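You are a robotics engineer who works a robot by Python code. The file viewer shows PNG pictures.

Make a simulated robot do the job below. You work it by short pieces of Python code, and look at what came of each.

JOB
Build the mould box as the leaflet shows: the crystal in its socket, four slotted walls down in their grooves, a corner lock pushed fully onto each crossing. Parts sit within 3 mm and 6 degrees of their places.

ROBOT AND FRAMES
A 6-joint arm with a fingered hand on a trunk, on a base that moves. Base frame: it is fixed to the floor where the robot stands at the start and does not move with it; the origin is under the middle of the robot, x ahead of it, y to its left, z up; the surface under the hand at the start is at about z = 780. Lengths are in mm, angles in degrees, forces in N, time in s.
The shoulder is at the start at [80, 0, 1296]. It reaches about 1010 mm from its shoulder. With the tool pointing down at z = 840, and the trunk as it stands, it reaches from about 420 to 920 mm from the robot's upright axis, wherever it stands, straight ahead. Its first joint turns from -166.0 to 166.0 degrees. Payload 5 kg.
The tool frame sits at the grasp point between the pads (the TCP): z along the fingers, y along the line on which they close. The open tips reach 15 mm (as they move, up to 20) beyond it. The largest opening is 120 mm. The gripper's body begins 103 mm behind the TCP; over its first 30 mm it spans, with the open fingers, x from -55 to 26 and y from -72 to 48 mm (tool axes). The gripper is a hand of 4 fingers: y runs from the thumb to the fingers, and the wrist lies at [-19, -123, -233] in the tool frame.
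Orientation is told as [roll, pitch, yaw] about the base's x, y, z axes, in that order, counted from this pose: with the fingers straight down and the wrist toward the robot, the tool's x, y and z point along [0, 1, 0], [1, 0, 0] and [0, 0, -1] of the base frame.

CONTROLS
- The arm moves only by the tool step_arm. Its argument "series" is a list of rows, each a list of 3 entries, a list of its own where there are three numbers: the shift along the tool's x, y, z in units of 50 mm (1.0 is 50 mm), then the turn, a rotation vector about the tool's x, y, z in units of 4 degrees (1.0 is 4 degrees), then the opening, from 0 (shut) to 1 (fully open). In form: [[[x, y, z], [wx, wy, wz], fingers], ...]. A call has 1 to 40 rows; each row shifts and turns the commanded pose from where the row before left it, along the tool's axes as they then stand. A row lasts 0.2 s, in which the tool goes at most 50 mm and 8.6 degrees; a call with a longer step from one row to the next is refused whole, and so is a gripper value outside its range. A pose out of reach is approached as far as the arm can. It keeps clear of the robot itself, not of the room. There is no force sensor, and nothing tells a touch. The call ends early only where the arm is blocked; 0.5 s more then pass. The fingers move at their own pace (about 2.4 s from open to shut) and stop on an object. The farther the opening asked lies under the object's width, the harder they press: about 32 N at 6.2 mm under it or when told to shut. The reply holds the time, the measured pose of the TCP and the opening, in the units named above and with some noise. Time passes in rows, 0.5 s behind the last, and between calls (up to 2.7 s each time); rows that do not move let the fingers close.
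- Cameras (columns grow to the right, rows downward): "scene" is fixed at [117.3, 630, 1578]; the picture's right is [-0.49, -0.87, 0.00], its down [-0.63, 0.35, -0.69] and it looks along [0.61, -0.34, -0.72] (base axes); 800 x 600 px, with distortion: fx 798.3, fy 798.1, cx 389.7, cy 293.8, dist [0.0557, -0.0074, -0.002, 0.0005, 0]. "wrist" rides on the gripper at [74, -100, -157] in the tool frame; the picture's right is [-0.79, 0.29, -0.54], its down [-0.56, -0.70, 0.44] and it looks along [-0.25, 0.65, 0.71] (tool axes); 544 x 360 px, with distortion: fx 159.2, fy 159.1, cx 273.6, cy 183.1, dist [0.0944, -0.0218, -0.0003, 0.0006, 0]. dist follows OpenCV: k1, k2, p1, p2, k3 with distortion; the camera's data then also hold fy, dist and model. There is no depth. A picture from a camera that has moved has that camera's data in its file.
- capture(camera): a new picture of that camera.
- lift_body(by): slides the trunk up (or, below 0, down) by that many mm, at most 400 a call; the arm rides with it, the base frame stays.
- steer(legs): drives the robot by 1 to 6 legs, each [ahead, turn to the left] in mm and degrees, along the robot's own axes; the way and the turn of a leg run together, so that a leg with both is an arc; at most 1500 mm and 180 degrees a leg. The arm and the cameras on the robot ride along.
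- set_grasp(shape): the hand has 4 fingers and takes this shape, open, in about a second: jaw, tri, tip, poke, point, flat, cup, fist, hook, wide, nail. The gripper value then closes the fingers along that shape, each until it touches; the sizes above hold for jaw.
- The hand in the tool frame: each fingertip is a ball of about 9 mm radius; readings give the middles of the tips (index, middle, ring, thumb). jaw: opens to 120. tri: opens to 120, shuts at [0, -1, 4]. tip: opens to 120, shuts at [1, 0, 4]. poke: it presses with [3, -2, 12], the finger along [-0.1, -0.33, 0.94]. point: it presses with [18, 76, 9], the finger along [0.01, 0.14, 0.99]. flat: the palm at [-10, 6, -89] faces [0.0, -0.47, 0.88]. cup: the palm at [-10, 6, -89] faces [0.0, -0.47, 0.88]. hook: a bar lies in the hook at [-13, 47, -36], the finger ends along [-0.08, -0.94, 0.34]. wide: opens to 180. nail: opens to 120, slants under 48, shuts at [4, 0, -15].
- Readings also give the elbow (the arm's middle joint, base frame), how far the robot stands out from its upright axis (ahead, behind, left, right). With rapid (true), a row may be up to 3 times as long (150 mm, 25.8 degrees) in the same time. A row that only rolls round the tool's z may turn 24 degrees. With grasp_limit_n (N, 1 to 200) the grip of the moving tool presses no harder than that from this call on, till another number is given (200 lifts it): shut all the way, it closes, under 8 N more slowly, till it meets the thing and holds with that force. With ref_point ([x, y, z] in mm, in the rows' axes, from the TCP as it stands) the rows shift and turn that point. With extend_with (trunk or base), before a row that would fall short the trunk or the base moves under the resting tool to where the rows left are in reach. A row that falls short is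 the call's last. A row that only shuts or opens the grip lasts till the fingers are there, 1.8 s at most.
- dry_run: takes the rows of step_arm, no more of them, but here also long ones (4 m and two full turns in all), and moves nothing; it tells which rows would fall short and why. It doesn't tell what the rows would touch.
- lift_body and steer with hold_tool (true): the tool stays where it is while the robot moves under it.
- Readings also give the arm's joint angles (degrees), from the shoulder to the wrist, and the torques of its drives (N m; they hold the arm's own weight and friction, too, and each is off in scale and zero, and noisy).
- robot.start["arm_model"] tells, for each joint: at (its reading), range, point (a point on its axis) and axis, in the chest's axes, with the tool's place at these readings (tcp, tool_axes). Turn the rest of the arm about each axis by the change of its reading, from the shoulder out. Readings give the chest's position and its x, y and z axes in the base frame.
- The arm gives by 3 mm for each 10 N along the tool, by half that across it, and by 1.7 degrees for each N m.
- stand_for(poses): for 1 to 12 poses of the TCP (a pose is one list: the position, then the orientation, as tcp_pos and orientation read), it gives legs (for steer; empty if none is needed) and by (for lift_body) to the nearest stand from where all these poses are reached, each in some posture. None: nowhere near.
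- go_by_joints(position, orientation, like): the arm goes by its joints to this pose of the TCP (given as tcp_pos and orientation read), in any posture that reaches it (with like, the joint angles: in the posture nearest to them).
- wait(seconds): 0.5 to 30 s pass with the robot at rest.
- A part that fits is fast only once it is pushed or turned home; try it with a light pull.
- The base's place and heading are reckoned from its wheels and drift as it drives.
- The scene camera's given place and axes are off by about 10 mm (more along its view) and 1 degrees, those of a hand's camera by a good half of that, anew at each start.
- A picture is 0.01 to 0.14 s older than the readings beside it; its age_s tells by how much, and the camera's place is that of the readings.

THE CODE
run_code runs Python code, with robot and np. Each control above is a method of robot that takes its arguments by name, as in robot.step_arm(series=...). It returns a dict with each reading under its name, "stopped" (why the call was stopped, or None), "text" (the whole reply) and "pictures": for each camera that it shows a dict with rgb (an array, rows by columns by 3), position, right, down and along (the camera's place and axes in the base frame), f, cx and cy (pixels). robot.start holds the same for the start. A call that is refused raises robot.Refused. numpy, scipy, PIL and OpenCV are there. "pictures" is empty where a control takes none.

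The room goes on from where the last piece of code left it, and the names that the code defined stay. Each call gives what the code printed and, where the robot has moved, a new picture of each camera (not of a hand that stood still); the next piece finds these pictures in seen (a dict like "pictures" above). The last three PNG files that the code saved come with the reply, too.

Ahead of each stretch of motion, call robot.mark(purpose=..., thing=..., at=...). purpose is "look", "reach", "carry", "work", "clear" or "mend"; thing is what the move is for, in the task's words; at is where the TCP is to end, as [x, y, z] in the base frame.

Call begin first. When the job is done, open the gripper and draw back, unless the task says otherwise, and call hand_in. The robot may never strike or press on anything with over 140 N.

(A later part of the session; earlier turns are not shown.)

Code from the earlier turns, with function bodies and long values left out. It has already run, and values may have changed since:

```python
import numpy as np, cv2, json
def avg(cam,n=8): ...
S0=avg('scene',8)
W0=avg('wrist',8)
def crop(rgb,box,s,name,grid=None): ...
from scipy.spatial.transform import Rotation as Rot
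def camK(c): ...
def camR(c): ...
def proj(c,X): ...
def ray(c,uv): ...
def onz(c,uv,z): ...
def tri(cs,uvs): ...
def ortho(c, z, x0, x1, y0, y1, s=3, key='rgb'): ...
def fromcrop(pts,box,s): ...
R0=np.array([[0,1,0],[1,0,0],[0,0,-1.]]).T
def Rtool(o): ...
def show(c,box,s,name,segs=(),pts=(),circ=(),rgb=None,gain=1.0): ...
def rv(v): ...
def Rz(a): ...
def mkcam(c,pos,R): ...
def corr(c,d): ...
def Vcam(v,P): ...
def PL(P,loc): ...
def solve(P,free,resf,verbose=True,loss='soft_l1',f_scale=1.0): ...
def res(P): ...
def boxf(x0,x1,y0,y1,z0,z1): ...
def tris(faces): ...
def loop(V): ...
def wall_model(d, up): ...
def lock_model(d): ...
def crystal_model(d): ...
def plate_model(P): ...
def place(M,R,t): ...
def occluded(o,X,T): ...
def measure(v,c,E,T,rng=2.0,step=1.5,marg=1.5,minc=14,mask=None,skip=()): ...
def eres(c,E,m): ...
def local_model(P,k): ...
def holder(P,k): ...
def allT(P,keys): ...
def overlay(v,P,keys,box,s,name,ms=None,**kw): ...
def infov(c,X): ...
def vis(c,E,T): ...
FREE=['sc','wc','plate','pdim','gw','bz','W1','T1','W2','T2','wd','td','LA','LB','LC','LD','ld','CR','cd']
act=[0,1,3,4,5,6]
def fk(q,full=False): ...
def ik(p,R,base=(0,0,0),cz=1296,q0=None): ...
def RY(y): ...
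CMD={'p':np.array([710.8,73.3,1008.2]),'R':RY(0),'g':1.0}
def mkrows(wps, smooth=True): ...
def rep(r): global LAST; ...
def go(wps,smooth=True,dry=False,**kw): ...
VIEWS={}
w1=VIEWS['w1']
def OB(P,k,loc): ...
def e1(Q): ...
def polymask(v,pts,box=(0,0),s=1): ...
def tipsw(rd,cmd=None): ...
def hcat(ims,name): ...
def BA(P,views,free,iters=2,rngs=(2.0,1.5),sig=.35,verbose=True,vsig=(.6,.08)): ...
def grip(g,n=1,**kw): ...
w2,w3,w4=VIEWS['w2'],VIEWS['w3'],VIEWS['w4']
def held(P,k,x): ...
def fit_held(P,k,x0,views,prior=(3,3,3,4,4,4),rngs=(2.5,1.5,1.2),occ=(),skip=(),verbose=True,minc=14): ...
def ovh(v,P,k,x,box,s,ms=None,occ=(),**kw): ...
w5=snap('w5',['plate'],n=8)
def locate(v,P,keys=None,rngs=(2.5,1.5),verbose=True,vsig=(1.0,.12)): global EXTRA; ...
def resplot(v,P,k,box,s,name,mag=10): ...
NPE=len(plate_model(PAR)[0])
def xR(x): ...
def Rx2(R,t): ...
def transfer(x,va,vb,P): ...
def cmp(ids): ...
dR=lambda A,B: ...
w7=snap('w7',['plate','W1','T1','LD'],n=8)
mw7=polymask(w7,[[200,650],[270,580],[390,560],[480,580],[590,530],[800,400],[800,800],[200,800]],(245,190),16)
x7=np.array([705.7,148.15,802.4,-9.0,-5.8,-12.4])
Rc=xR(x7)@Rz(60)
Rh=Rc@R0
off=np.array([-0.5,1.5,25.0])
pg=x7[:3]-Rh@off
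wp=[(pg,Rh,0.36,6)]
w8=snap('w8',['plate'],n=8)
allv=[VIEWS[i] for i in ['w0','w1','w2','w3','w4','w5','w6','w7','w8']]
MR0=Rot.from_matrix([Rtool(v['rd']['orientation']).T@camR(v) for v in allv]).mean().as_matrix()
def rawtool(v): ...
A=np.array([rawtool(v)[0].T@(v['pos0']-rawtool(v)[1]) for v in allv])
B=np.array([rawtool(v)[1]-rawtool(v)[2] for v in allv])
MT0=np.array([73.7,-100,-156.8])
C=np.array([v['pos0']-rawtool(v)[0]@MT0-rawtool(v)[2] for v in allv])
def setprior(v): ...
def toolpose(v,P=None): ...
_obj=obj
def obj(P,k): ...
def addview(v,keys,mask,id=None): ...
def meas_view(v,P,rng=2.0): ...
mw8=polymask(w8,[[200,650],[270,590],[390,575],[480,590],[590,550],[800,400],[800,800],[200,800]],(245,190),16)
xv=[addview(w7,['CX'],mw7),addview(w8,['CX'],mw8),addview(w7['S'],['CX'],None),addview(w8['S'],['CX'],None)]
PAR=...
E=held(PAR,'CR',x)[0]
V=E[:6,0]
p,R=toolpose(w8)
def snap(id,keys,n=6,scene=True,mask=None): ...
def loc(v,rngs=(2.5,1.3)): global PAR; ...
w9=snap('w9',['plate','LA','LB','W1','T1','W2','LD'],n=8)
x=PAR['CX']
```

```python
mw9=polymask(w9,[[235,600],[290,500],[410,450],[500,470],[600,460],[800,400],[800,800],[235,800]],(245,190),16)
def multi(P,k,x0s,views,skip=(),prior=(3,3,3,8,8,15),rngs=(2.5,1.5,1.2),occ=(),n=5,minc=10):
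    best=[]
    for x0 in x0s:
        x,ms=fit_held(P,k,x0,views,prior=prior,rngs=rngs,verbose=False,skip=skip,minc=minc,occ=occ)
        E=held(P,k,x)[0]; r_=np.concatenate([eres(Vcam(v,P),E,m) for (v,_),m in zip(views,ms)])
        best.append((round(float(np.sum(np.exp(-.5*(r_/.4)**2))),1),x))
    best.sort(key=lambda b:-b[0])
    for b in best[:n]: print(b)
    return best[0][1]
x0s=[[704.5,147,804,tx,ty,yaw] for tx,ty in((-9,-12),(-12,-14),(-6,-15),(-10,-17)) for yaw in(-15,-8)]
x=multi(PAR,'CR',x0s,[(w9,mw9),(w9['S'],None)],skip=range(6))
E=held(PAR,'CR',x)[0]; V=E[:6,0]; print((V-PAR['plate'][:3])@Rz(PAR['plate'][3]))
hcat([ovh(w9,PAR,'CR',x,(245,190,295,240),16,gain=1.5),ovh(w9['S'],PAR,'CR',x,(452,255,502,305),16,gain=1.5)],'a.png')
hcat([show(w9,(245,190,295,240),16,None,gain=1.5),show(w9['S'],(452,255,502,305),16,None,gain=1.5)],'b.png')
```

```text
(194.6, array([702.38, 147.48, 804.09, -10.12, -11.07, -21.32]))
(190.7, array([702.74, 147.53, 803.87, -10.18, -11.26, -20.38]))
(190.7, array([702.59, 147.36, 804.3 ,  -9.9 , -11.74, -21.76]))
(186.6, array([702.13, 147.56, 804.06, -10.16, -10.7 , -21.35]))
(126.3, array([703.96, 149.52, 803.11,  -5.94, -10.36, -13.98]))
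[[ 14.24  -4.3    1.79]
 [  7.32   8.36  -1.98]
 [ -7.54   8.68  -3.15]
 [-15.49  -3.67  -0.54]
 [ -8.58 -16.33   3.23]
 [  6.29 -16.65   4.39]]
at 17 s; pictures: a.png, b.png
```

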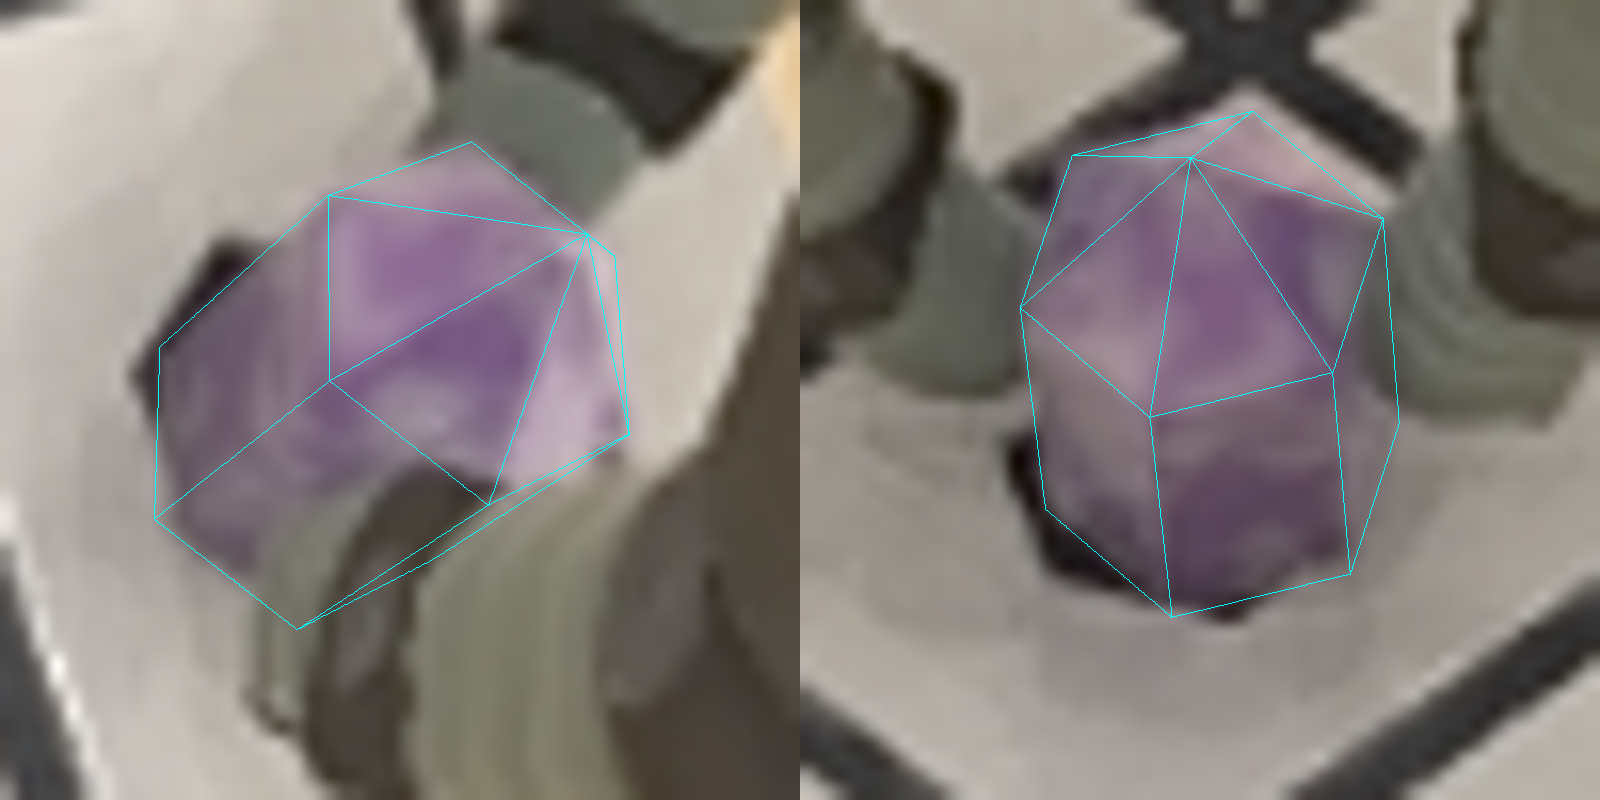

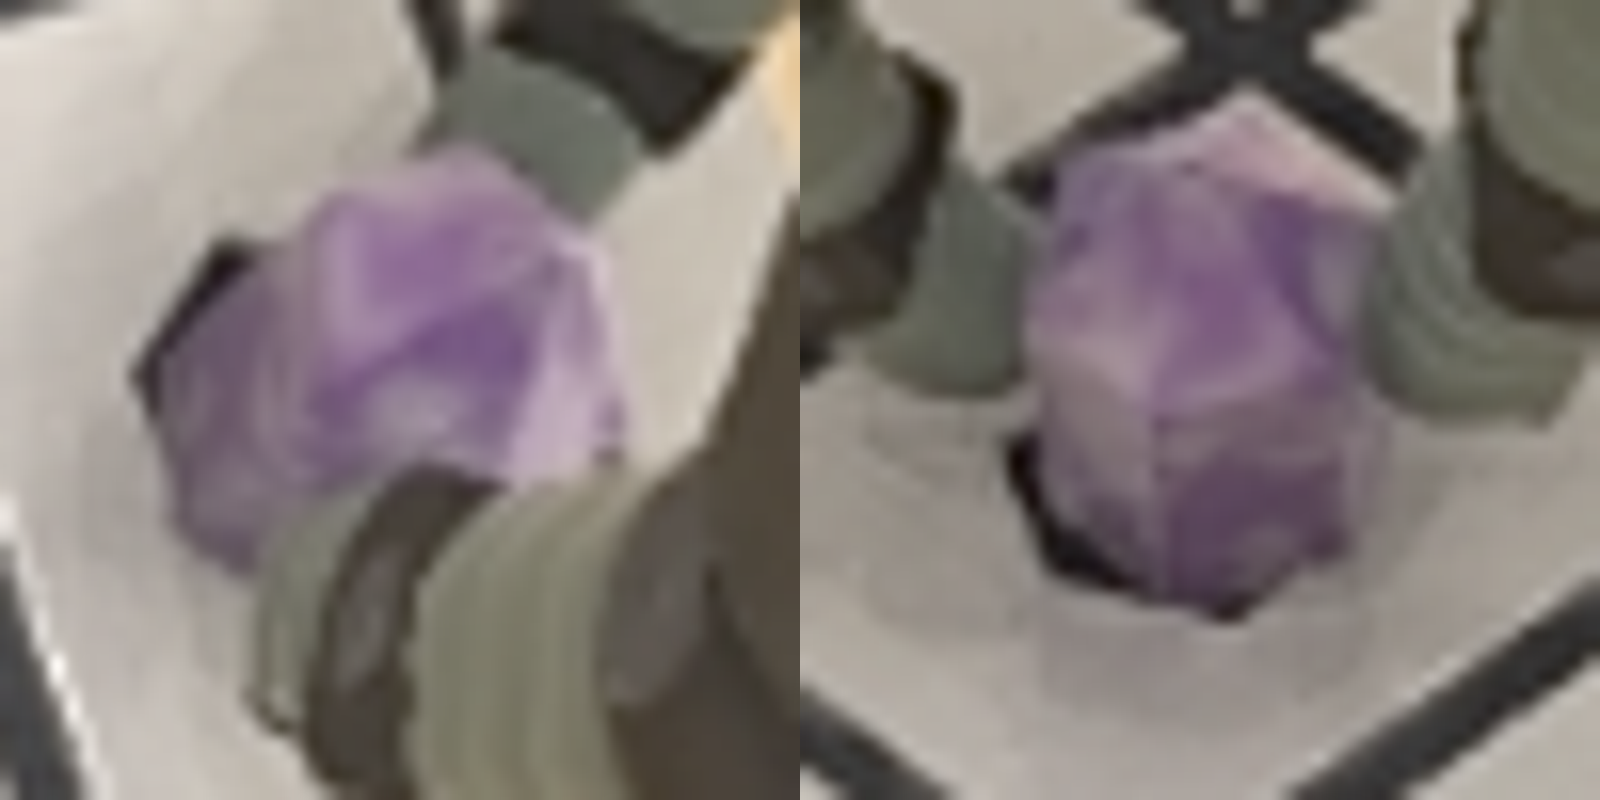

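```python
x9=np.array([702.55,147.48,804.05,-10.1,-11.2,-21.1])
def inhand(x,v):
    p,R=toolpose(v); return R.T@(x[:3]-p),R.T@xR(x)
def hand_for(ih,pos,Ro):
    R=Ro@ih[1].T; return np.array(pos)-R@ih[0],R
ih=inhand(x9,w9); print(ih[0],dR(ih[1],R0.T@Rz(-60)))
pl=PAR['plate']
p,R=hand_for(ih,pl[:3]+[0,0,3.5],Rz(pl[3])); print(p,Rot.from_matrix(R@R0.T).as_euler('xyz',degrees=True))
robot.mark(purpose='mend',thing='crystal',at=(p-[0,0,9]).round(1).tolist())
wp=[(CMD['p']+[0,0,6.5],None,None,1),(p+[0,0,2],R,None,5),(p,R,None,1)]
go(wp,dry=True); r=go(wp)
w10=snap('w10',['plate','LA','LB'],n=8); loc(w10,(3,2,1.3))
x=transfer(x9,w9,w10,PAR); print(x,pl)
hcat([ovh(w10,PAR,'CR',x,(245,190,295,240),16,gain=1.5),ovh(w10['S'],PAR,'CR',x,(452,252,502,302),16,gain=1.5)],'a.png')
hcat([show(w10,(245,190,295,240),16,None,gain=1.5),show(w10['S'],(452,252,502,302),16,None,gain=1.5)],'b.png')
```

```text
[ 1.61 -1.92 23.89] [ 0.17 -4.52  8.88]
[706.   152.55 830.67] [ 4.48 -0.52 79.34]
8 every row is in reach
fingertips at the last pose, as now bent (base frame): [[708.0, 171.0, 826.0], [721.0, 145.0, 893.0], [742.0, 137.0, 901.0], [702.0, 131.0, 827.0]]
t 18.5 stopped None tcp [704.7, 153.6, 831.4] [4.2, -0.6, 79.3] err [-1.3   1.05  0.73] [ 0.03 -0.3  -0.04] width 21.9
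   tips [[0.8, 17.7, 5.0], [-10.8, -3.2, -69.3], [-33.2, -5.6, -78.2], [1.5, -21.9, 3.2]] q [-2.0, 41.7, 0.0, 61.9, 37.7, -96.4, -69.0] tau [0.26, 27.24, 2.22, 7.0, 1.04, 0.35, 0.01] chest [0.0, 0.6, 1295.8]
w10 [-0.28  0.27 -0.11 -0.   -0.09 -0.07] +- [0.21 0.2  0.12 0.05 0.05 0.04]
rms 0.35704329894454945 624
w10 {'plate': (557, 0.22), 'LA': (39, 0.41), 'LB': (22, 0.39)}
tool-cmd [-0.64  0.38 -0.03] [ 0.1  -0.2   0.05]
[701.72 151.93 806.92   0.06  -0.21  10.53] [702.27 151.51 803.47  10.48]
at 19 s; pictures: scene, wrist, a.png, b.png
```

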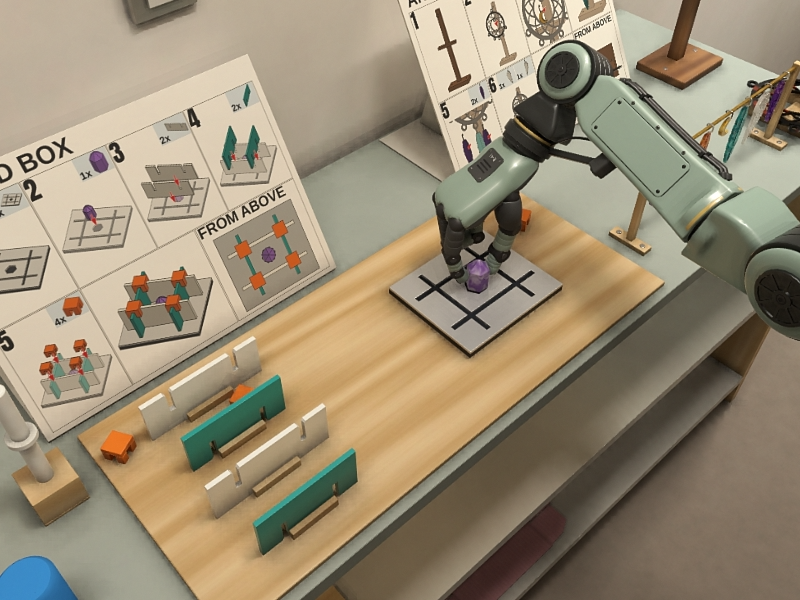

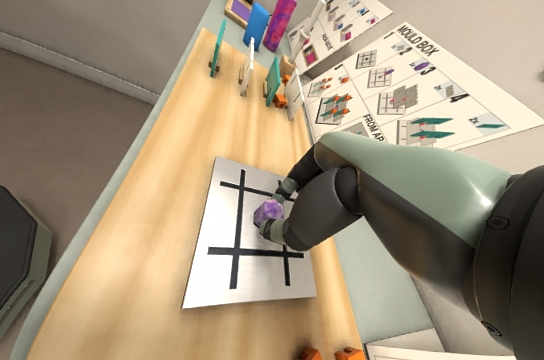

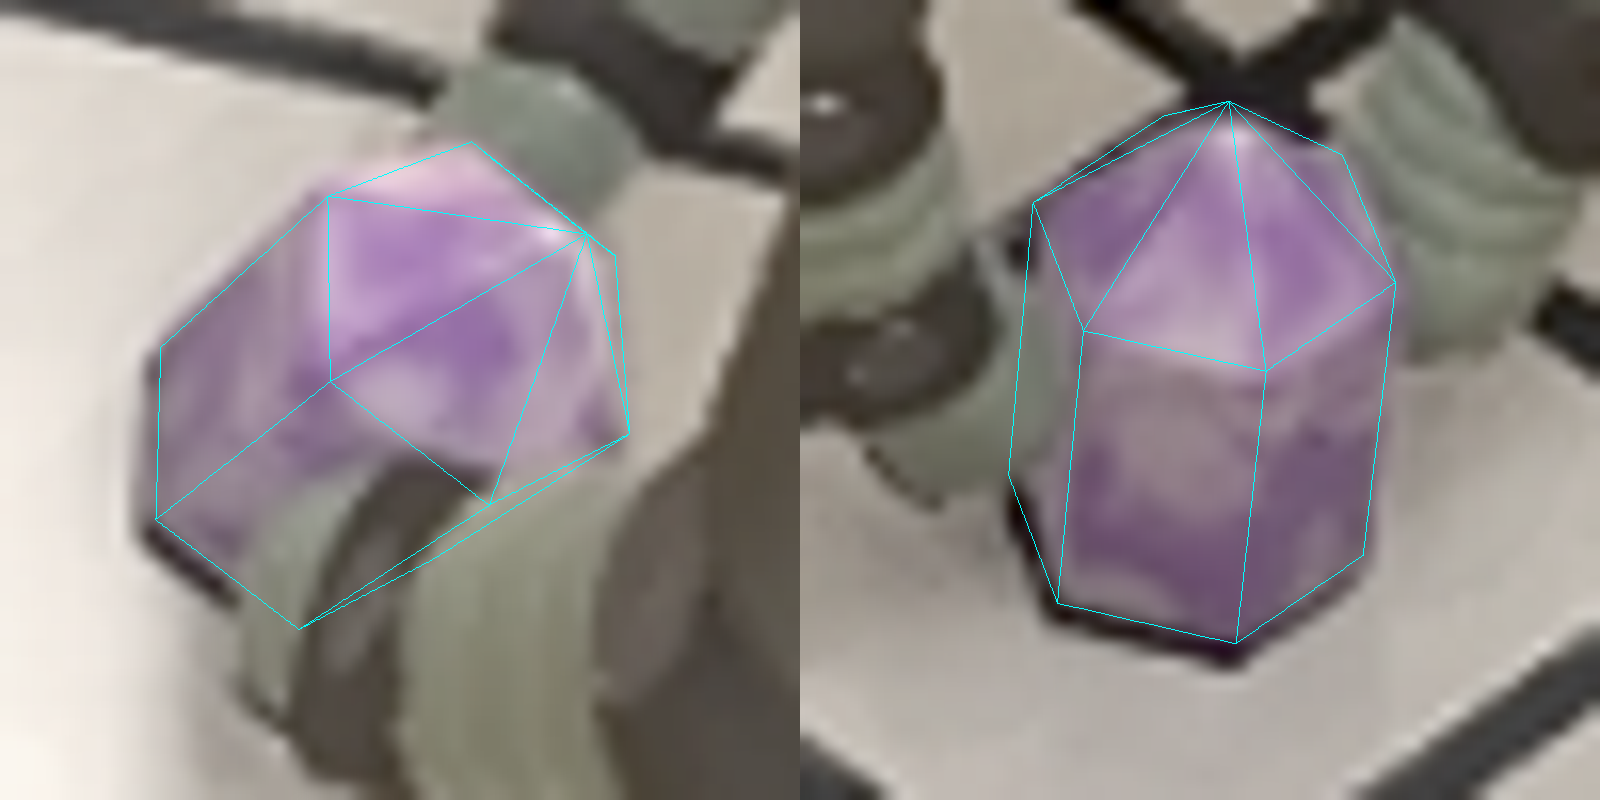

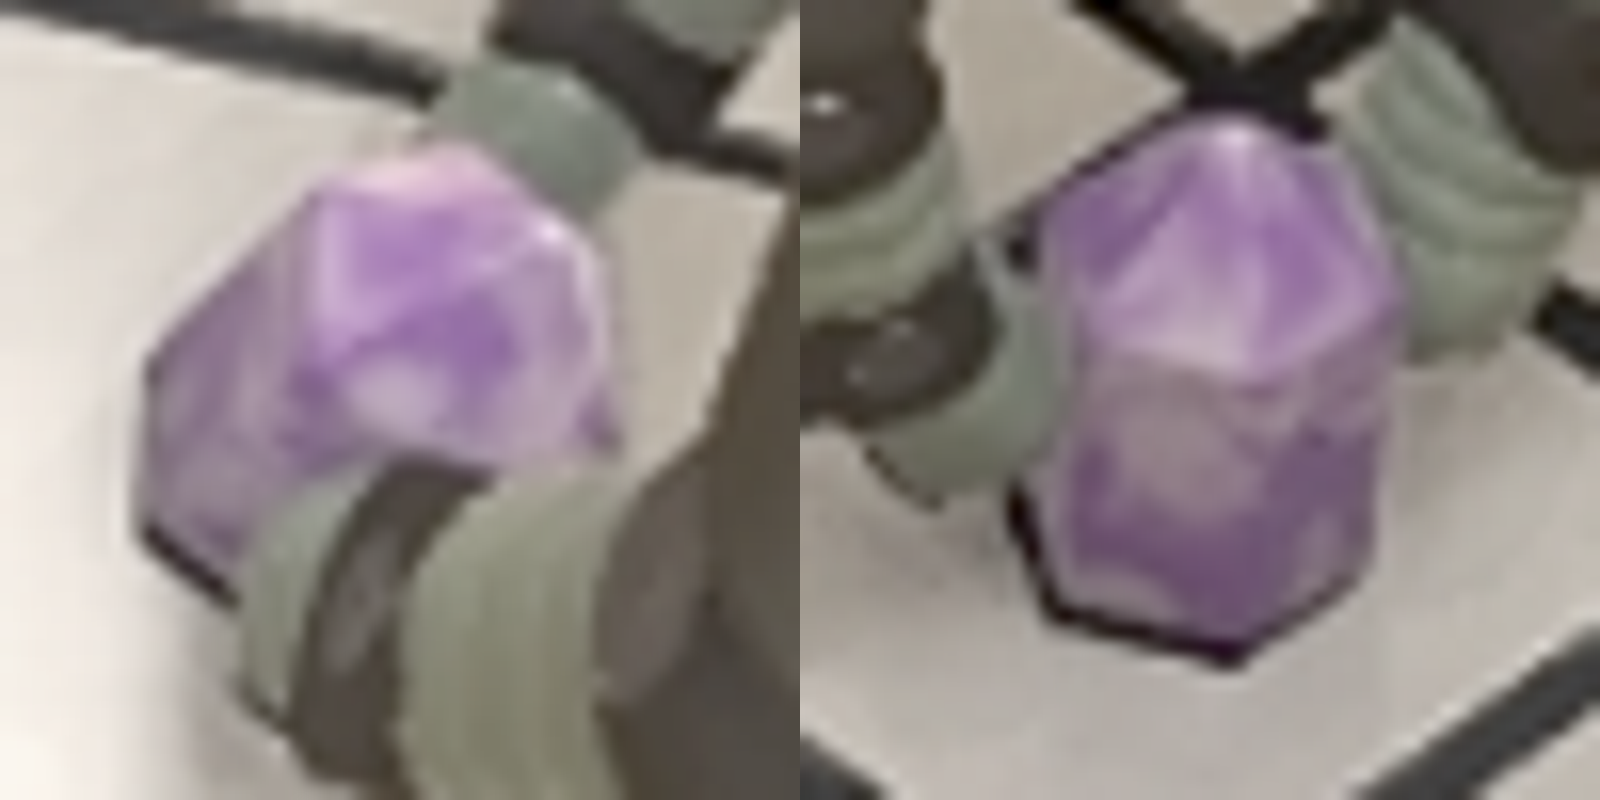

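```python
mw10=polymask(w10,[[220,600],[270,490],[400,445],[500,455],[600,460],[800,400],[800,800],[220,800]],(245,190),16)
ms10=polymask(w10['S'],[[0,240],[230,240],[285,330],[270,450],[220,500],[0,520]],(452,252),16)
x0=x.copy()
for skip in (list(range(6)),list(range(6))+list(range(18,24)),list(range(18,24))):
    xa=multi(PAR,'CR',[x0+d for d in ([0,0,0,0,0,0],[-.7,-.3,0,0,0,0],[-1,0,-.5,0,1,0],[-.5,-.5,0,-1,0,-1])],[(w10,mw10),(w10['S'],ms10)],skip=skip,rngs=(1.3,1.0,1.0),prior=(2,2,2,3,3,4),n=3); print()
xa,ms=fit_held(PAR,'CR',xa,[(w10,mw10),(w10['S'],ms10)],skip=skip,rngs=(1.0,),prior=(2,2,2,3,3,4),minc=10)
hcat([ovh(w10,PAR,'CR',xa,(245,190,295,240),16,ms[0],gain=1.5),ovh(w10['S'],PAR,'CR',xa,(452,252,502,302),16,ms[1],gain=1.5)],'a.png')
print(pl)
```

```text
(186.8, array([700.45, 152.03, 807.06,   0.51,  -0.31,   7.63]))
(178.9, array([700.43, 152.01, 806.93,   0.37,  -0.15,   7.48]))
(178.7, array([700.52, 152.  , 807.02,   0.44,  -0.35,   7.31]))

(110.8, array([700.68, 151.91, 806.85,  -0.1 ,  -0.64,   8.84]))
(110.6, array([700.58, 151.88, 806.86,  -0.14,  -0.45,   8.05]))
(101.6, array([700.51, 151.94, 806.86,  -0.06,  -0.35,   8.04]))

(126.9, array([700.99, 151.55, 807.04,  -0.9 ,  -1.12,   9.87]))
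(126.2, array([700.24, 151.62, 806.88,  -0.48,   0.2 ,   7.3 ]))
(125.1, array([700.22, 151.63, 806.89,  -0.44,   0.2 ,   7.41]))

x [700.41 151.59 806.99  -0.69  -0.24   8.16] +- [0.23 0.25 0.21 0.52 0.49 0.83]
rms 0.46139818039497116 164
[(62, 0.25), (96, 0.37)]
[702.27 151.51 803.47  10.48]
at 19 s; pictures: a.png
```

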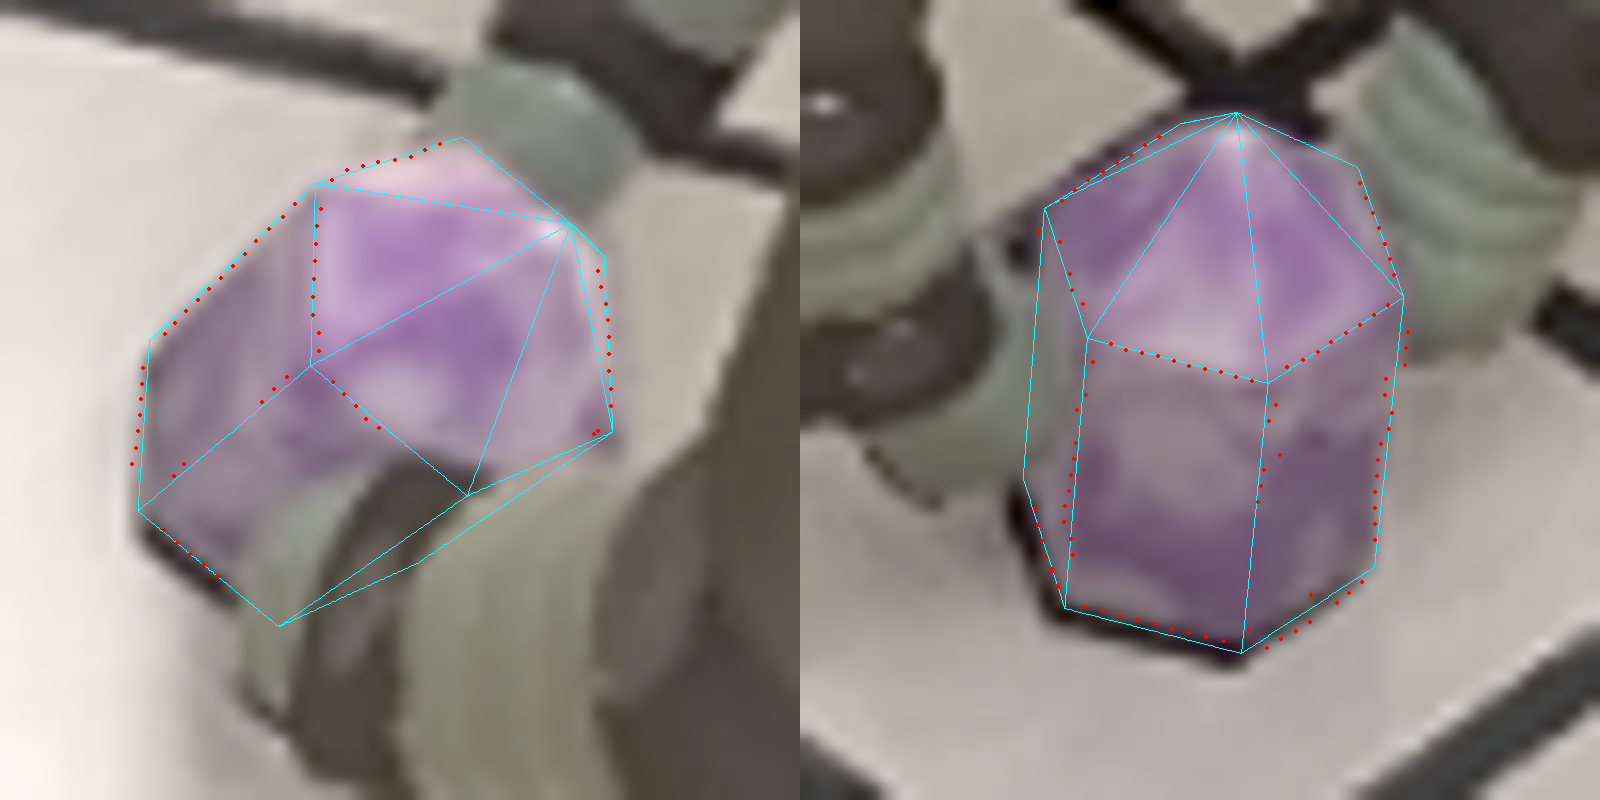

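```python
x10=np.array([700.75,151.85,807.0,-0.1,-0.3,8.4])
prev=None
for i in ['w0','w1','w2','w4','w5','w6','w7','w8','w9','w10']:
    v=VIEWS[i]; q0=v['rd']['joint angles']; qc,_=ik(v['cmd']['p'],v['cmd']['R'],(0.1,0.6,0),1295.8,q0); qv,_=ik(*toolpose(v),(0.1,0.6,0),1295.8,q0)
    print(i,'vis-cmd',(qv-qc)[act],'read-cmd',(np.array(q0)-qc)[act],'move',None if prev is None else (qc-prev)[act]); prev=qc
q=np.array(LAST['joint angles']); p0,Ra=fk(q)
for j in act:
    d=q.copy(); d[j]+=.1; print(j,fk(d)[0]-p0)
qa,_=ik(CMD['p'],CMD['R'],(0.1,0.6,0),1295.8,q); qb,_=ik(CMD['p']+[0,0,-5],CMD['R'],(0.1,0.6,0),1295.8,q); print('down5',(qb-qa)[act])
```

```text
w0 vis-cmd [-0.01  0.    0.03 -0.02  0.01  0.02] read-cmd [-0.01 -0.03 -0.04 -0.06 -0.02  0.06] move None
w1 vis-cmd [ 0.04  0.17 -0.22 -0.05  0.07  0.11] read-cmd [-0.02  0.18 -0.33 -0.09  0.04  0.16] move [-21.99   2.39 -33.6  -12.66  27.64  22.1 ]
w2 vis-cmd [ 0.06  0.06 -0.16  0.14  0.14 -0.21] read-cmd [ 0.09  0.08 -0.17  0.18  0.11 -0.22] move [-0.3  -1.71 -4.57 -1.58  5.43  3.78]
w4 vis-cmd [ 0.01 -0.04  0.26  0.15 -0.16 -0.13] read-cmd [ 0.06 -0.1   0.23  0.19 -0.12 -0.11] move [ 15.93 -13.32  27.5   16.8   -9.67 -27.92]
w5 vis-cmd [-0.03 -0.06  0.2  -0.18 -0.08  0.29] read-cmd [-0.02 -0.1   0.18 -0.15  0.01  0.34] move [ 0.58 -0.4  -1.25  1.14  1.67 -1.64]
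w6 vis-cmd [ 0.08 -0.05  0.3   0.27 -0.   -0.27] read-cmd [ 0.01  0.03  0.32  0.24 -0.14 -0.25] move [ 0.07 -0.52 -1.04  0.41  1.56 -0.61]
w7 vis-cmd [ 0.08 -0.03  0.03  0.11  0.19 -0.22] read-cmd [ 0.11 -0.02 -0.08  0.24  0.2  -0.26] move [ 0.    0.25  0.5  -0.   -0.74  0.  ]
w8 vis-cmd [-0.05  0.04 -0.01 -0.06 -0.04 -0.09] read-cmd [-0.11  0.11 -0.09 -0.07 -0.09 -0.05] move [  2.32   4.27  -5.19  12.5   -5.21 -38.31]
w9 vis-cmd [-0.02  0.08 -0.05 -0.02  0.05 -0.05] read-cmd [-0.01  0.11 -0.09 -0.07  0.01 -0.05] move [ 0. -0.  0.  0. -0. -0.]
w10 vis-cmd [-0.   -0.24  0.43  0.09  0.   -0.03] read-cmd [-0.02 -0.21  0.34 -0.03  0.13  0.08] move [  7.4   14.11 -26.93  24.86 -11.13 -30.22]
0 [ 0.26 -1.09  0.  ]
1 [0.81 0.03 1.1 ]
3 [0.33 0.01 0.58]
4 [-0.07  0.38  0.22]
5 [0.45 0.08 0.02]
6 [-0.07  0.04  0.03]
down5 [-0.   -0.11 -0.64 -0.05  0.59 -0.46]
at 19 s; pictures: none, as the robot has not moved
```

```python
def correct(x,tgt,Rt):
    # new commanded pose so that the held part goes from x to tgt
    D=Rt@xR(x).T; return np.array(tgt)+D@(CMD['p']-x[:3]),D@CMD['R']
p,R=correct(x10,pl[:3]+[0,0,1.2],Rz(pl[3])); print(p-CMD['p'],dR(R,CMD['R']))
r=go([(p,R,None,2)])
w11=snap('w11',['plate','LA','LB'],n=8); loc(w11)
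x=transfer(x10,w10,w11,PAR); print(x,pl, x[:3]-pl[:3])
hcat([ovh(w11,PAR,'CR',x,(245,190,295,240),16,gain=1.5),ovh(w11['S'],PAR,'CR',x,(452,252,502,302),16,gain=1.5)],'a.png')
hcat([show(w11,(245,190,295,240),16,None,gain=1.5),show(w11['S'],(452,252,502,302),16,None,gain=1.5)],'b.png')
```

```text
[ 1.62 -0.16 -2.36] [0.05 0.31 2.08]
t 19.6 stopped None tcp [709.4, 151.8, 827.3] [4.6, -0.8, 81.5] err [ 1.78 -0.59 -1.01] [ 0.25 -0.24  0.09] width 21.9
   tips [[0.8, 17.7, 5.0], [-10.8, -3.2, -69.3], [-33.2, -5.6, -78.2], [1.5, -21.9, 3.2]] q [-1.9, 43.3, 0.0, 58.3, 38.2, -96.6, -71.8] tau [0.17, 27.57, 2.29, 6.65, 1.1, 0.11, -0.01] chest [0.0, 0.5, 1295.8]
w11 [-0.55 -0.24 -0.68 -0.01 -0.07 -0.05] +- [0.22 0.2  0.12 0.05 0.05 0.04]
rms 0.3906290842579532 583
w11 {'plate': (554, 0.25), 'LA': (12, 0.37), 'LB': (11, 0.26)}
tool-cmd [-0.14 -0.35 -0.21] [ 0.25 -0.01  0.21]
[702.71 150.85 804.5    0.18   0.16  10.64] [702.27 151.51 803.47  10.48] [ 0.43 -0.66  1.04]
at 20 s; pictures: scene, wrist, a.png, b.png
```

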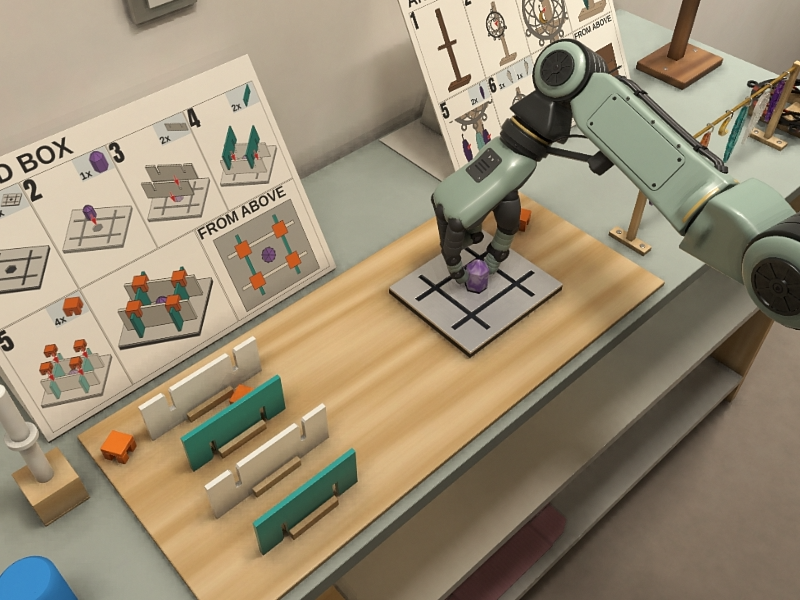

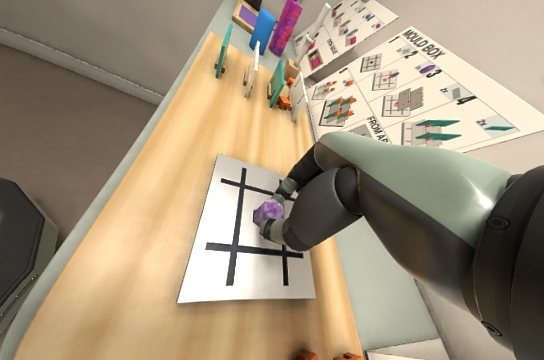

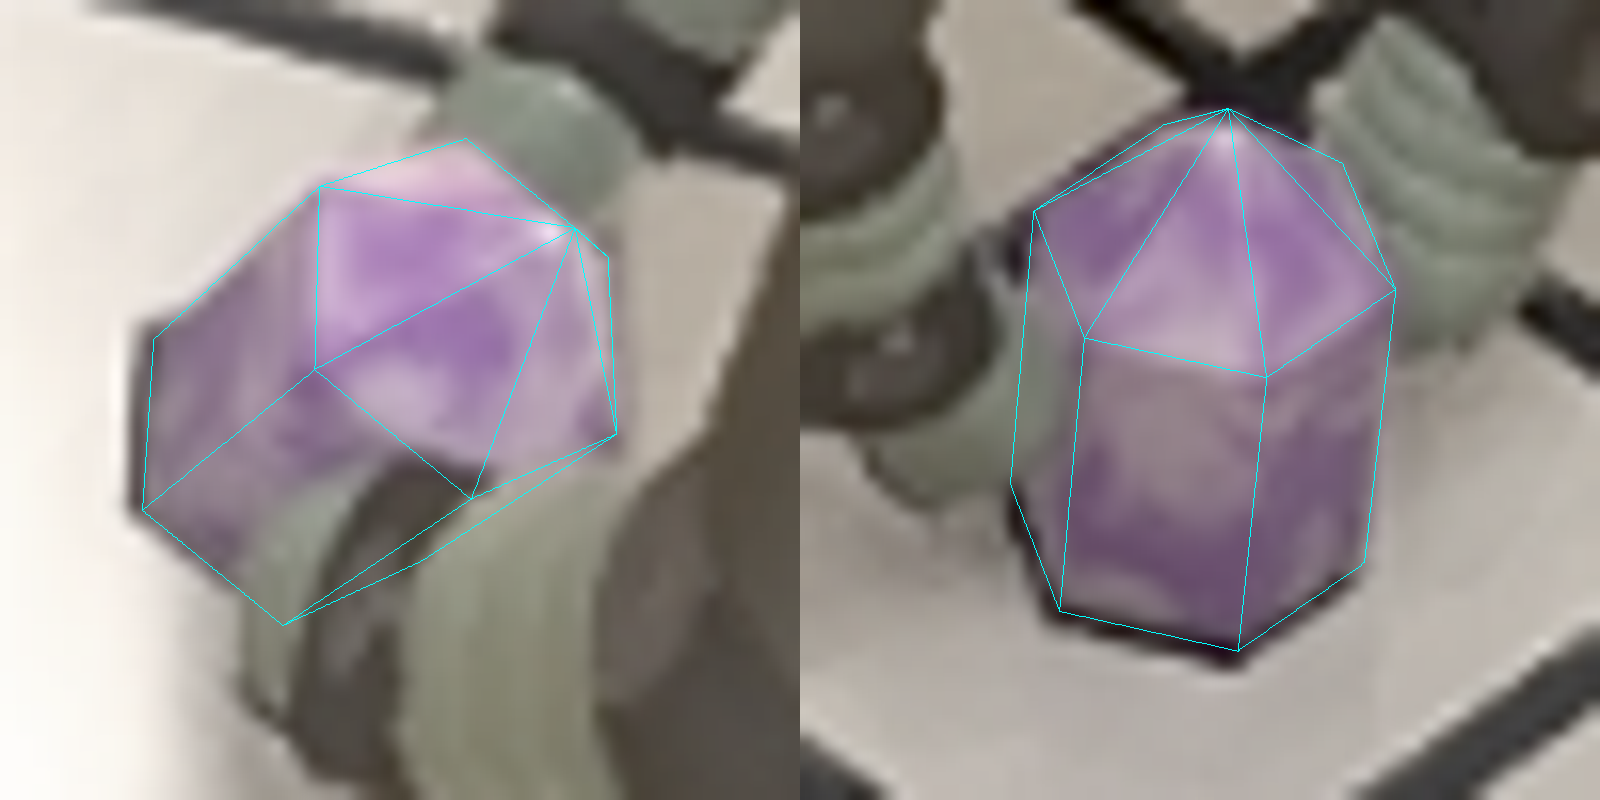

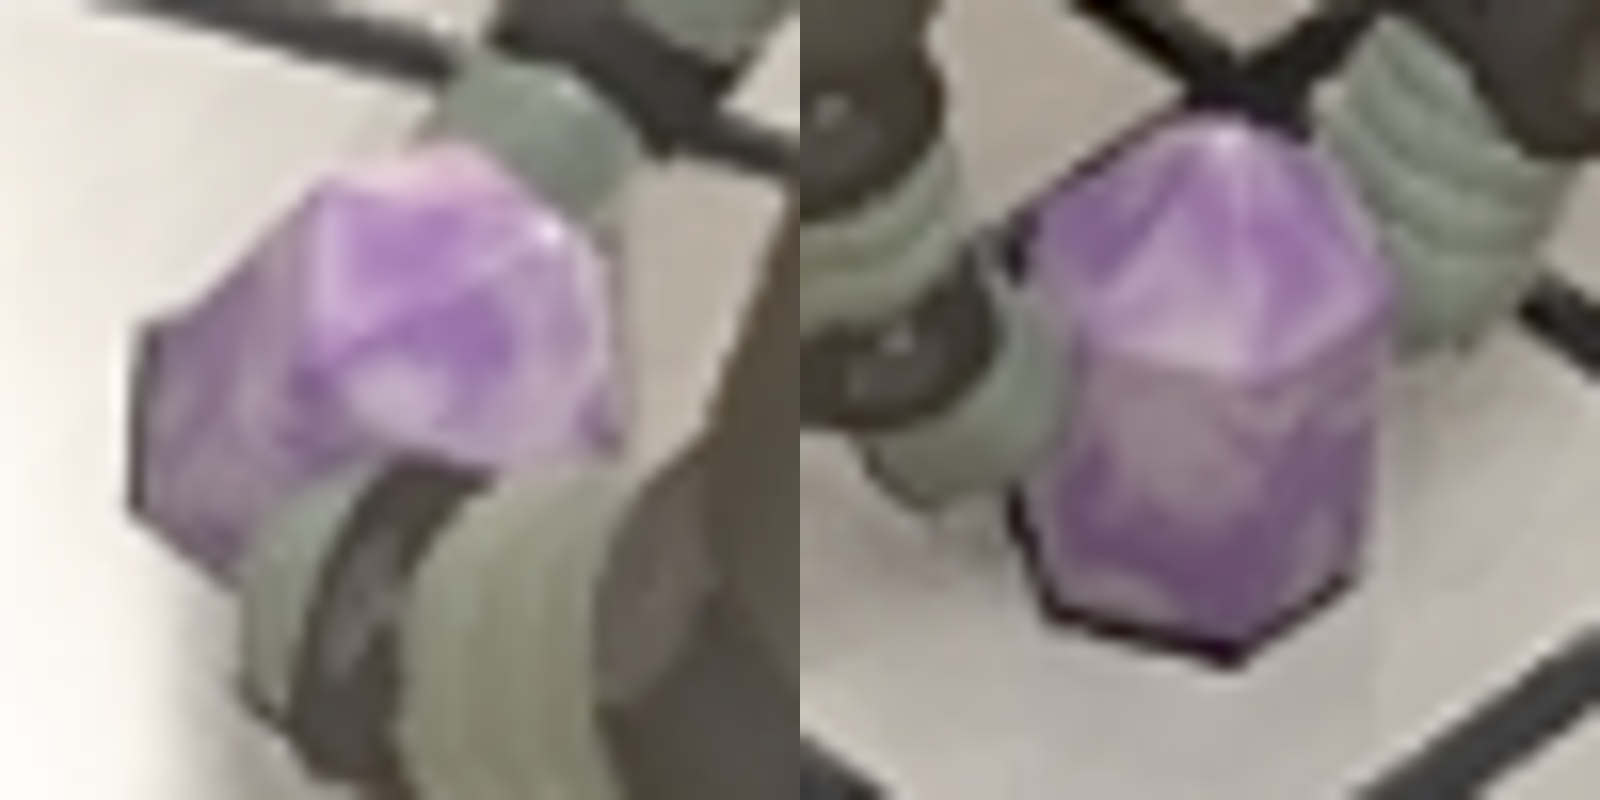

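```python
r=go([(CMD['p']+[-0.35,0.85,-0.3],None,None,1)])
w12=snap('w12',['plate'],n=8); loc(w12)
x=transfer(x10,w10,w12,PAR); print(x,pl, x[:3]-pl[:3])
hcat([show(w12,(245,190,295,240),16,None,gain=1.5),show(w12['S'],(452,252,502,302),16,None,gain=1.5)],'b.png')
```

```text
t 20.1 stopped None tcp [708.1, 152.2, 827.3] [4.7, -0.7, 81.5] err [ 0.83 -1.04 -0.71] [ 0.17 -0.13  0.09] width 21.9
   tips [[0.8, 17.7, 5.0], [-10.8, -3.2, -69.3], [-33.2, -5.6, -78.2], [1.5, -21.9, 3.2]] q [-2.1, 43.2, 0.0, 58.5, 38.1, -96.5, -71.6] tau [-0.34, 27.68, 2.02, 7.0, 1.12, 0.18, 0.03] chest [0.1, 0.5, 1295.8]
w12 [-0.15 -0.14 -0.66  0.   -0.06 -0.09] +- [0.22 0.21 0.12 0.05 0.05 0.04]
rms 0.38283470117049745 569
w12 {'plate': (563, 0.24)}
tool-cmd [-0.1   0.11  0.2 ] [ 0.21 -0.07  0.15]
[702.42 152.16 804.6    0.13   0.11  10.57] [702.27 151.51 803.47  10.48] [0.15 0.64 1.13]
at 20 s; pictures: scene, wrist, b.png
```

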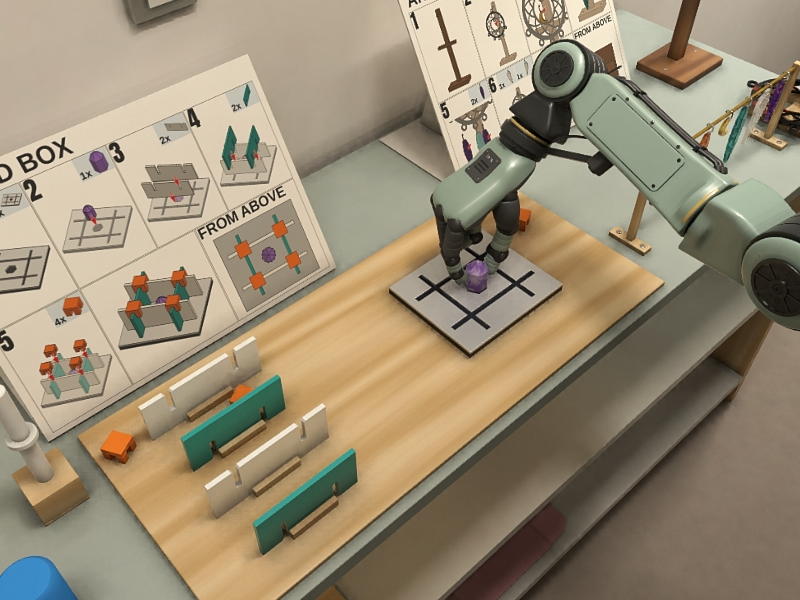

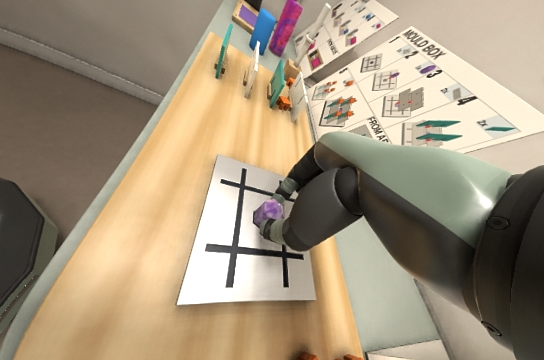

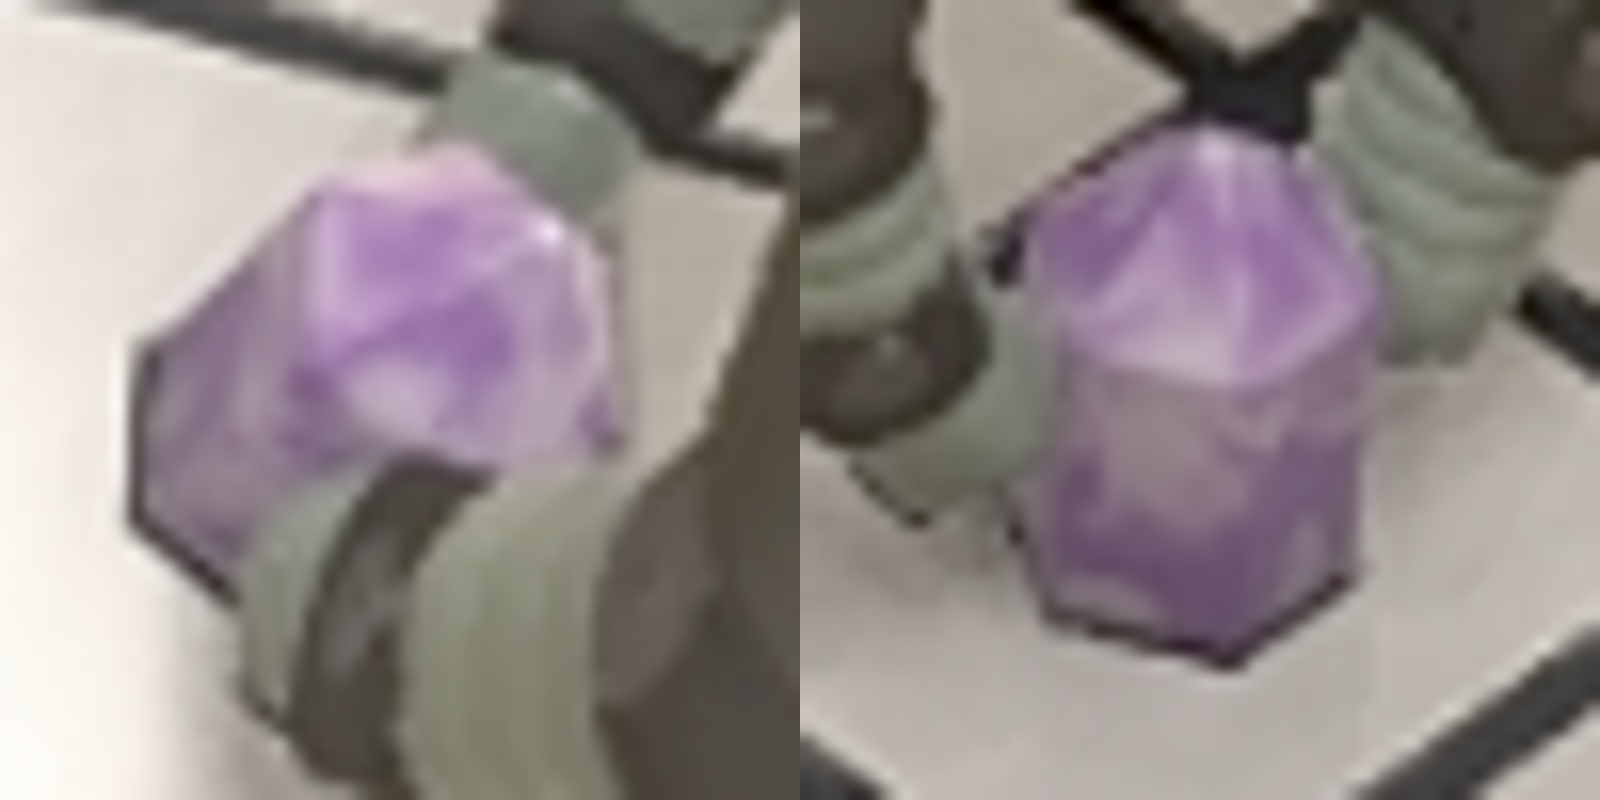

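```python
r=go([(CMD['p']+[-0.05,-0.1,-3.0],None,None,2)])
w13=snap('w13',['plate'],n=8); loc(w13)
x=transfer(x10,w10,w13,PAR); print(x,pl, x[:3]-pl[:3])
hcat([ovh(w13,PAR,'CR',x,(245,190,295,240),16,gain=1.5),ovh(w13['S'],PAR,'CR',x,(452,252,502,302),16,gain=1.5)],'a.png')
hcat([show(w13,(245,190,295,240),16,None,gain=1.5),show(w13['S'],(452,252,502,302),16,None,gain=1.5)],'b.png')
```

```text
t 21.0 stopped None tcp [707.6, 153.3, 827.7] [4.5, -1.0, 81.6] err [0.38 0.16 2.69] [ 0.44 -0.37  0.18] width 22.0
   tips [[0.8, 17.7, 5.0], [-10.8, -3.2, -69.3], [-33.2, -5.6, -78.2], [1.5, -21.9, 3.2]] q [-2.0, 43.2, 0.0, 58.3, 38.2, -96.3, -71.8] tau [0.22, 24.18, 2.17, 4.47, 0.29, 0.4, -0.12] chest [0.1, 0.6, 1295.2]
w13 [-0.28 -0.36 -0.91 -0.   -0.06 -0.02] +- [0.21 0.21 0.12 0.05 0.05 0.04]
rms 0.4021081941551111 569
w13 {'plate': (563, 0.25)}
tool-cmd [-0.06 -0.06  2.42] [ 0.31 -0.32  0.19]
[702.52 151.93 803.8    0.18  -0.16  10.61] [702.27 151.51 803.47  10.48] [0.25 0.41 0.33]
at 21 s; pictures: scene, wrist, a.png, b.png
```

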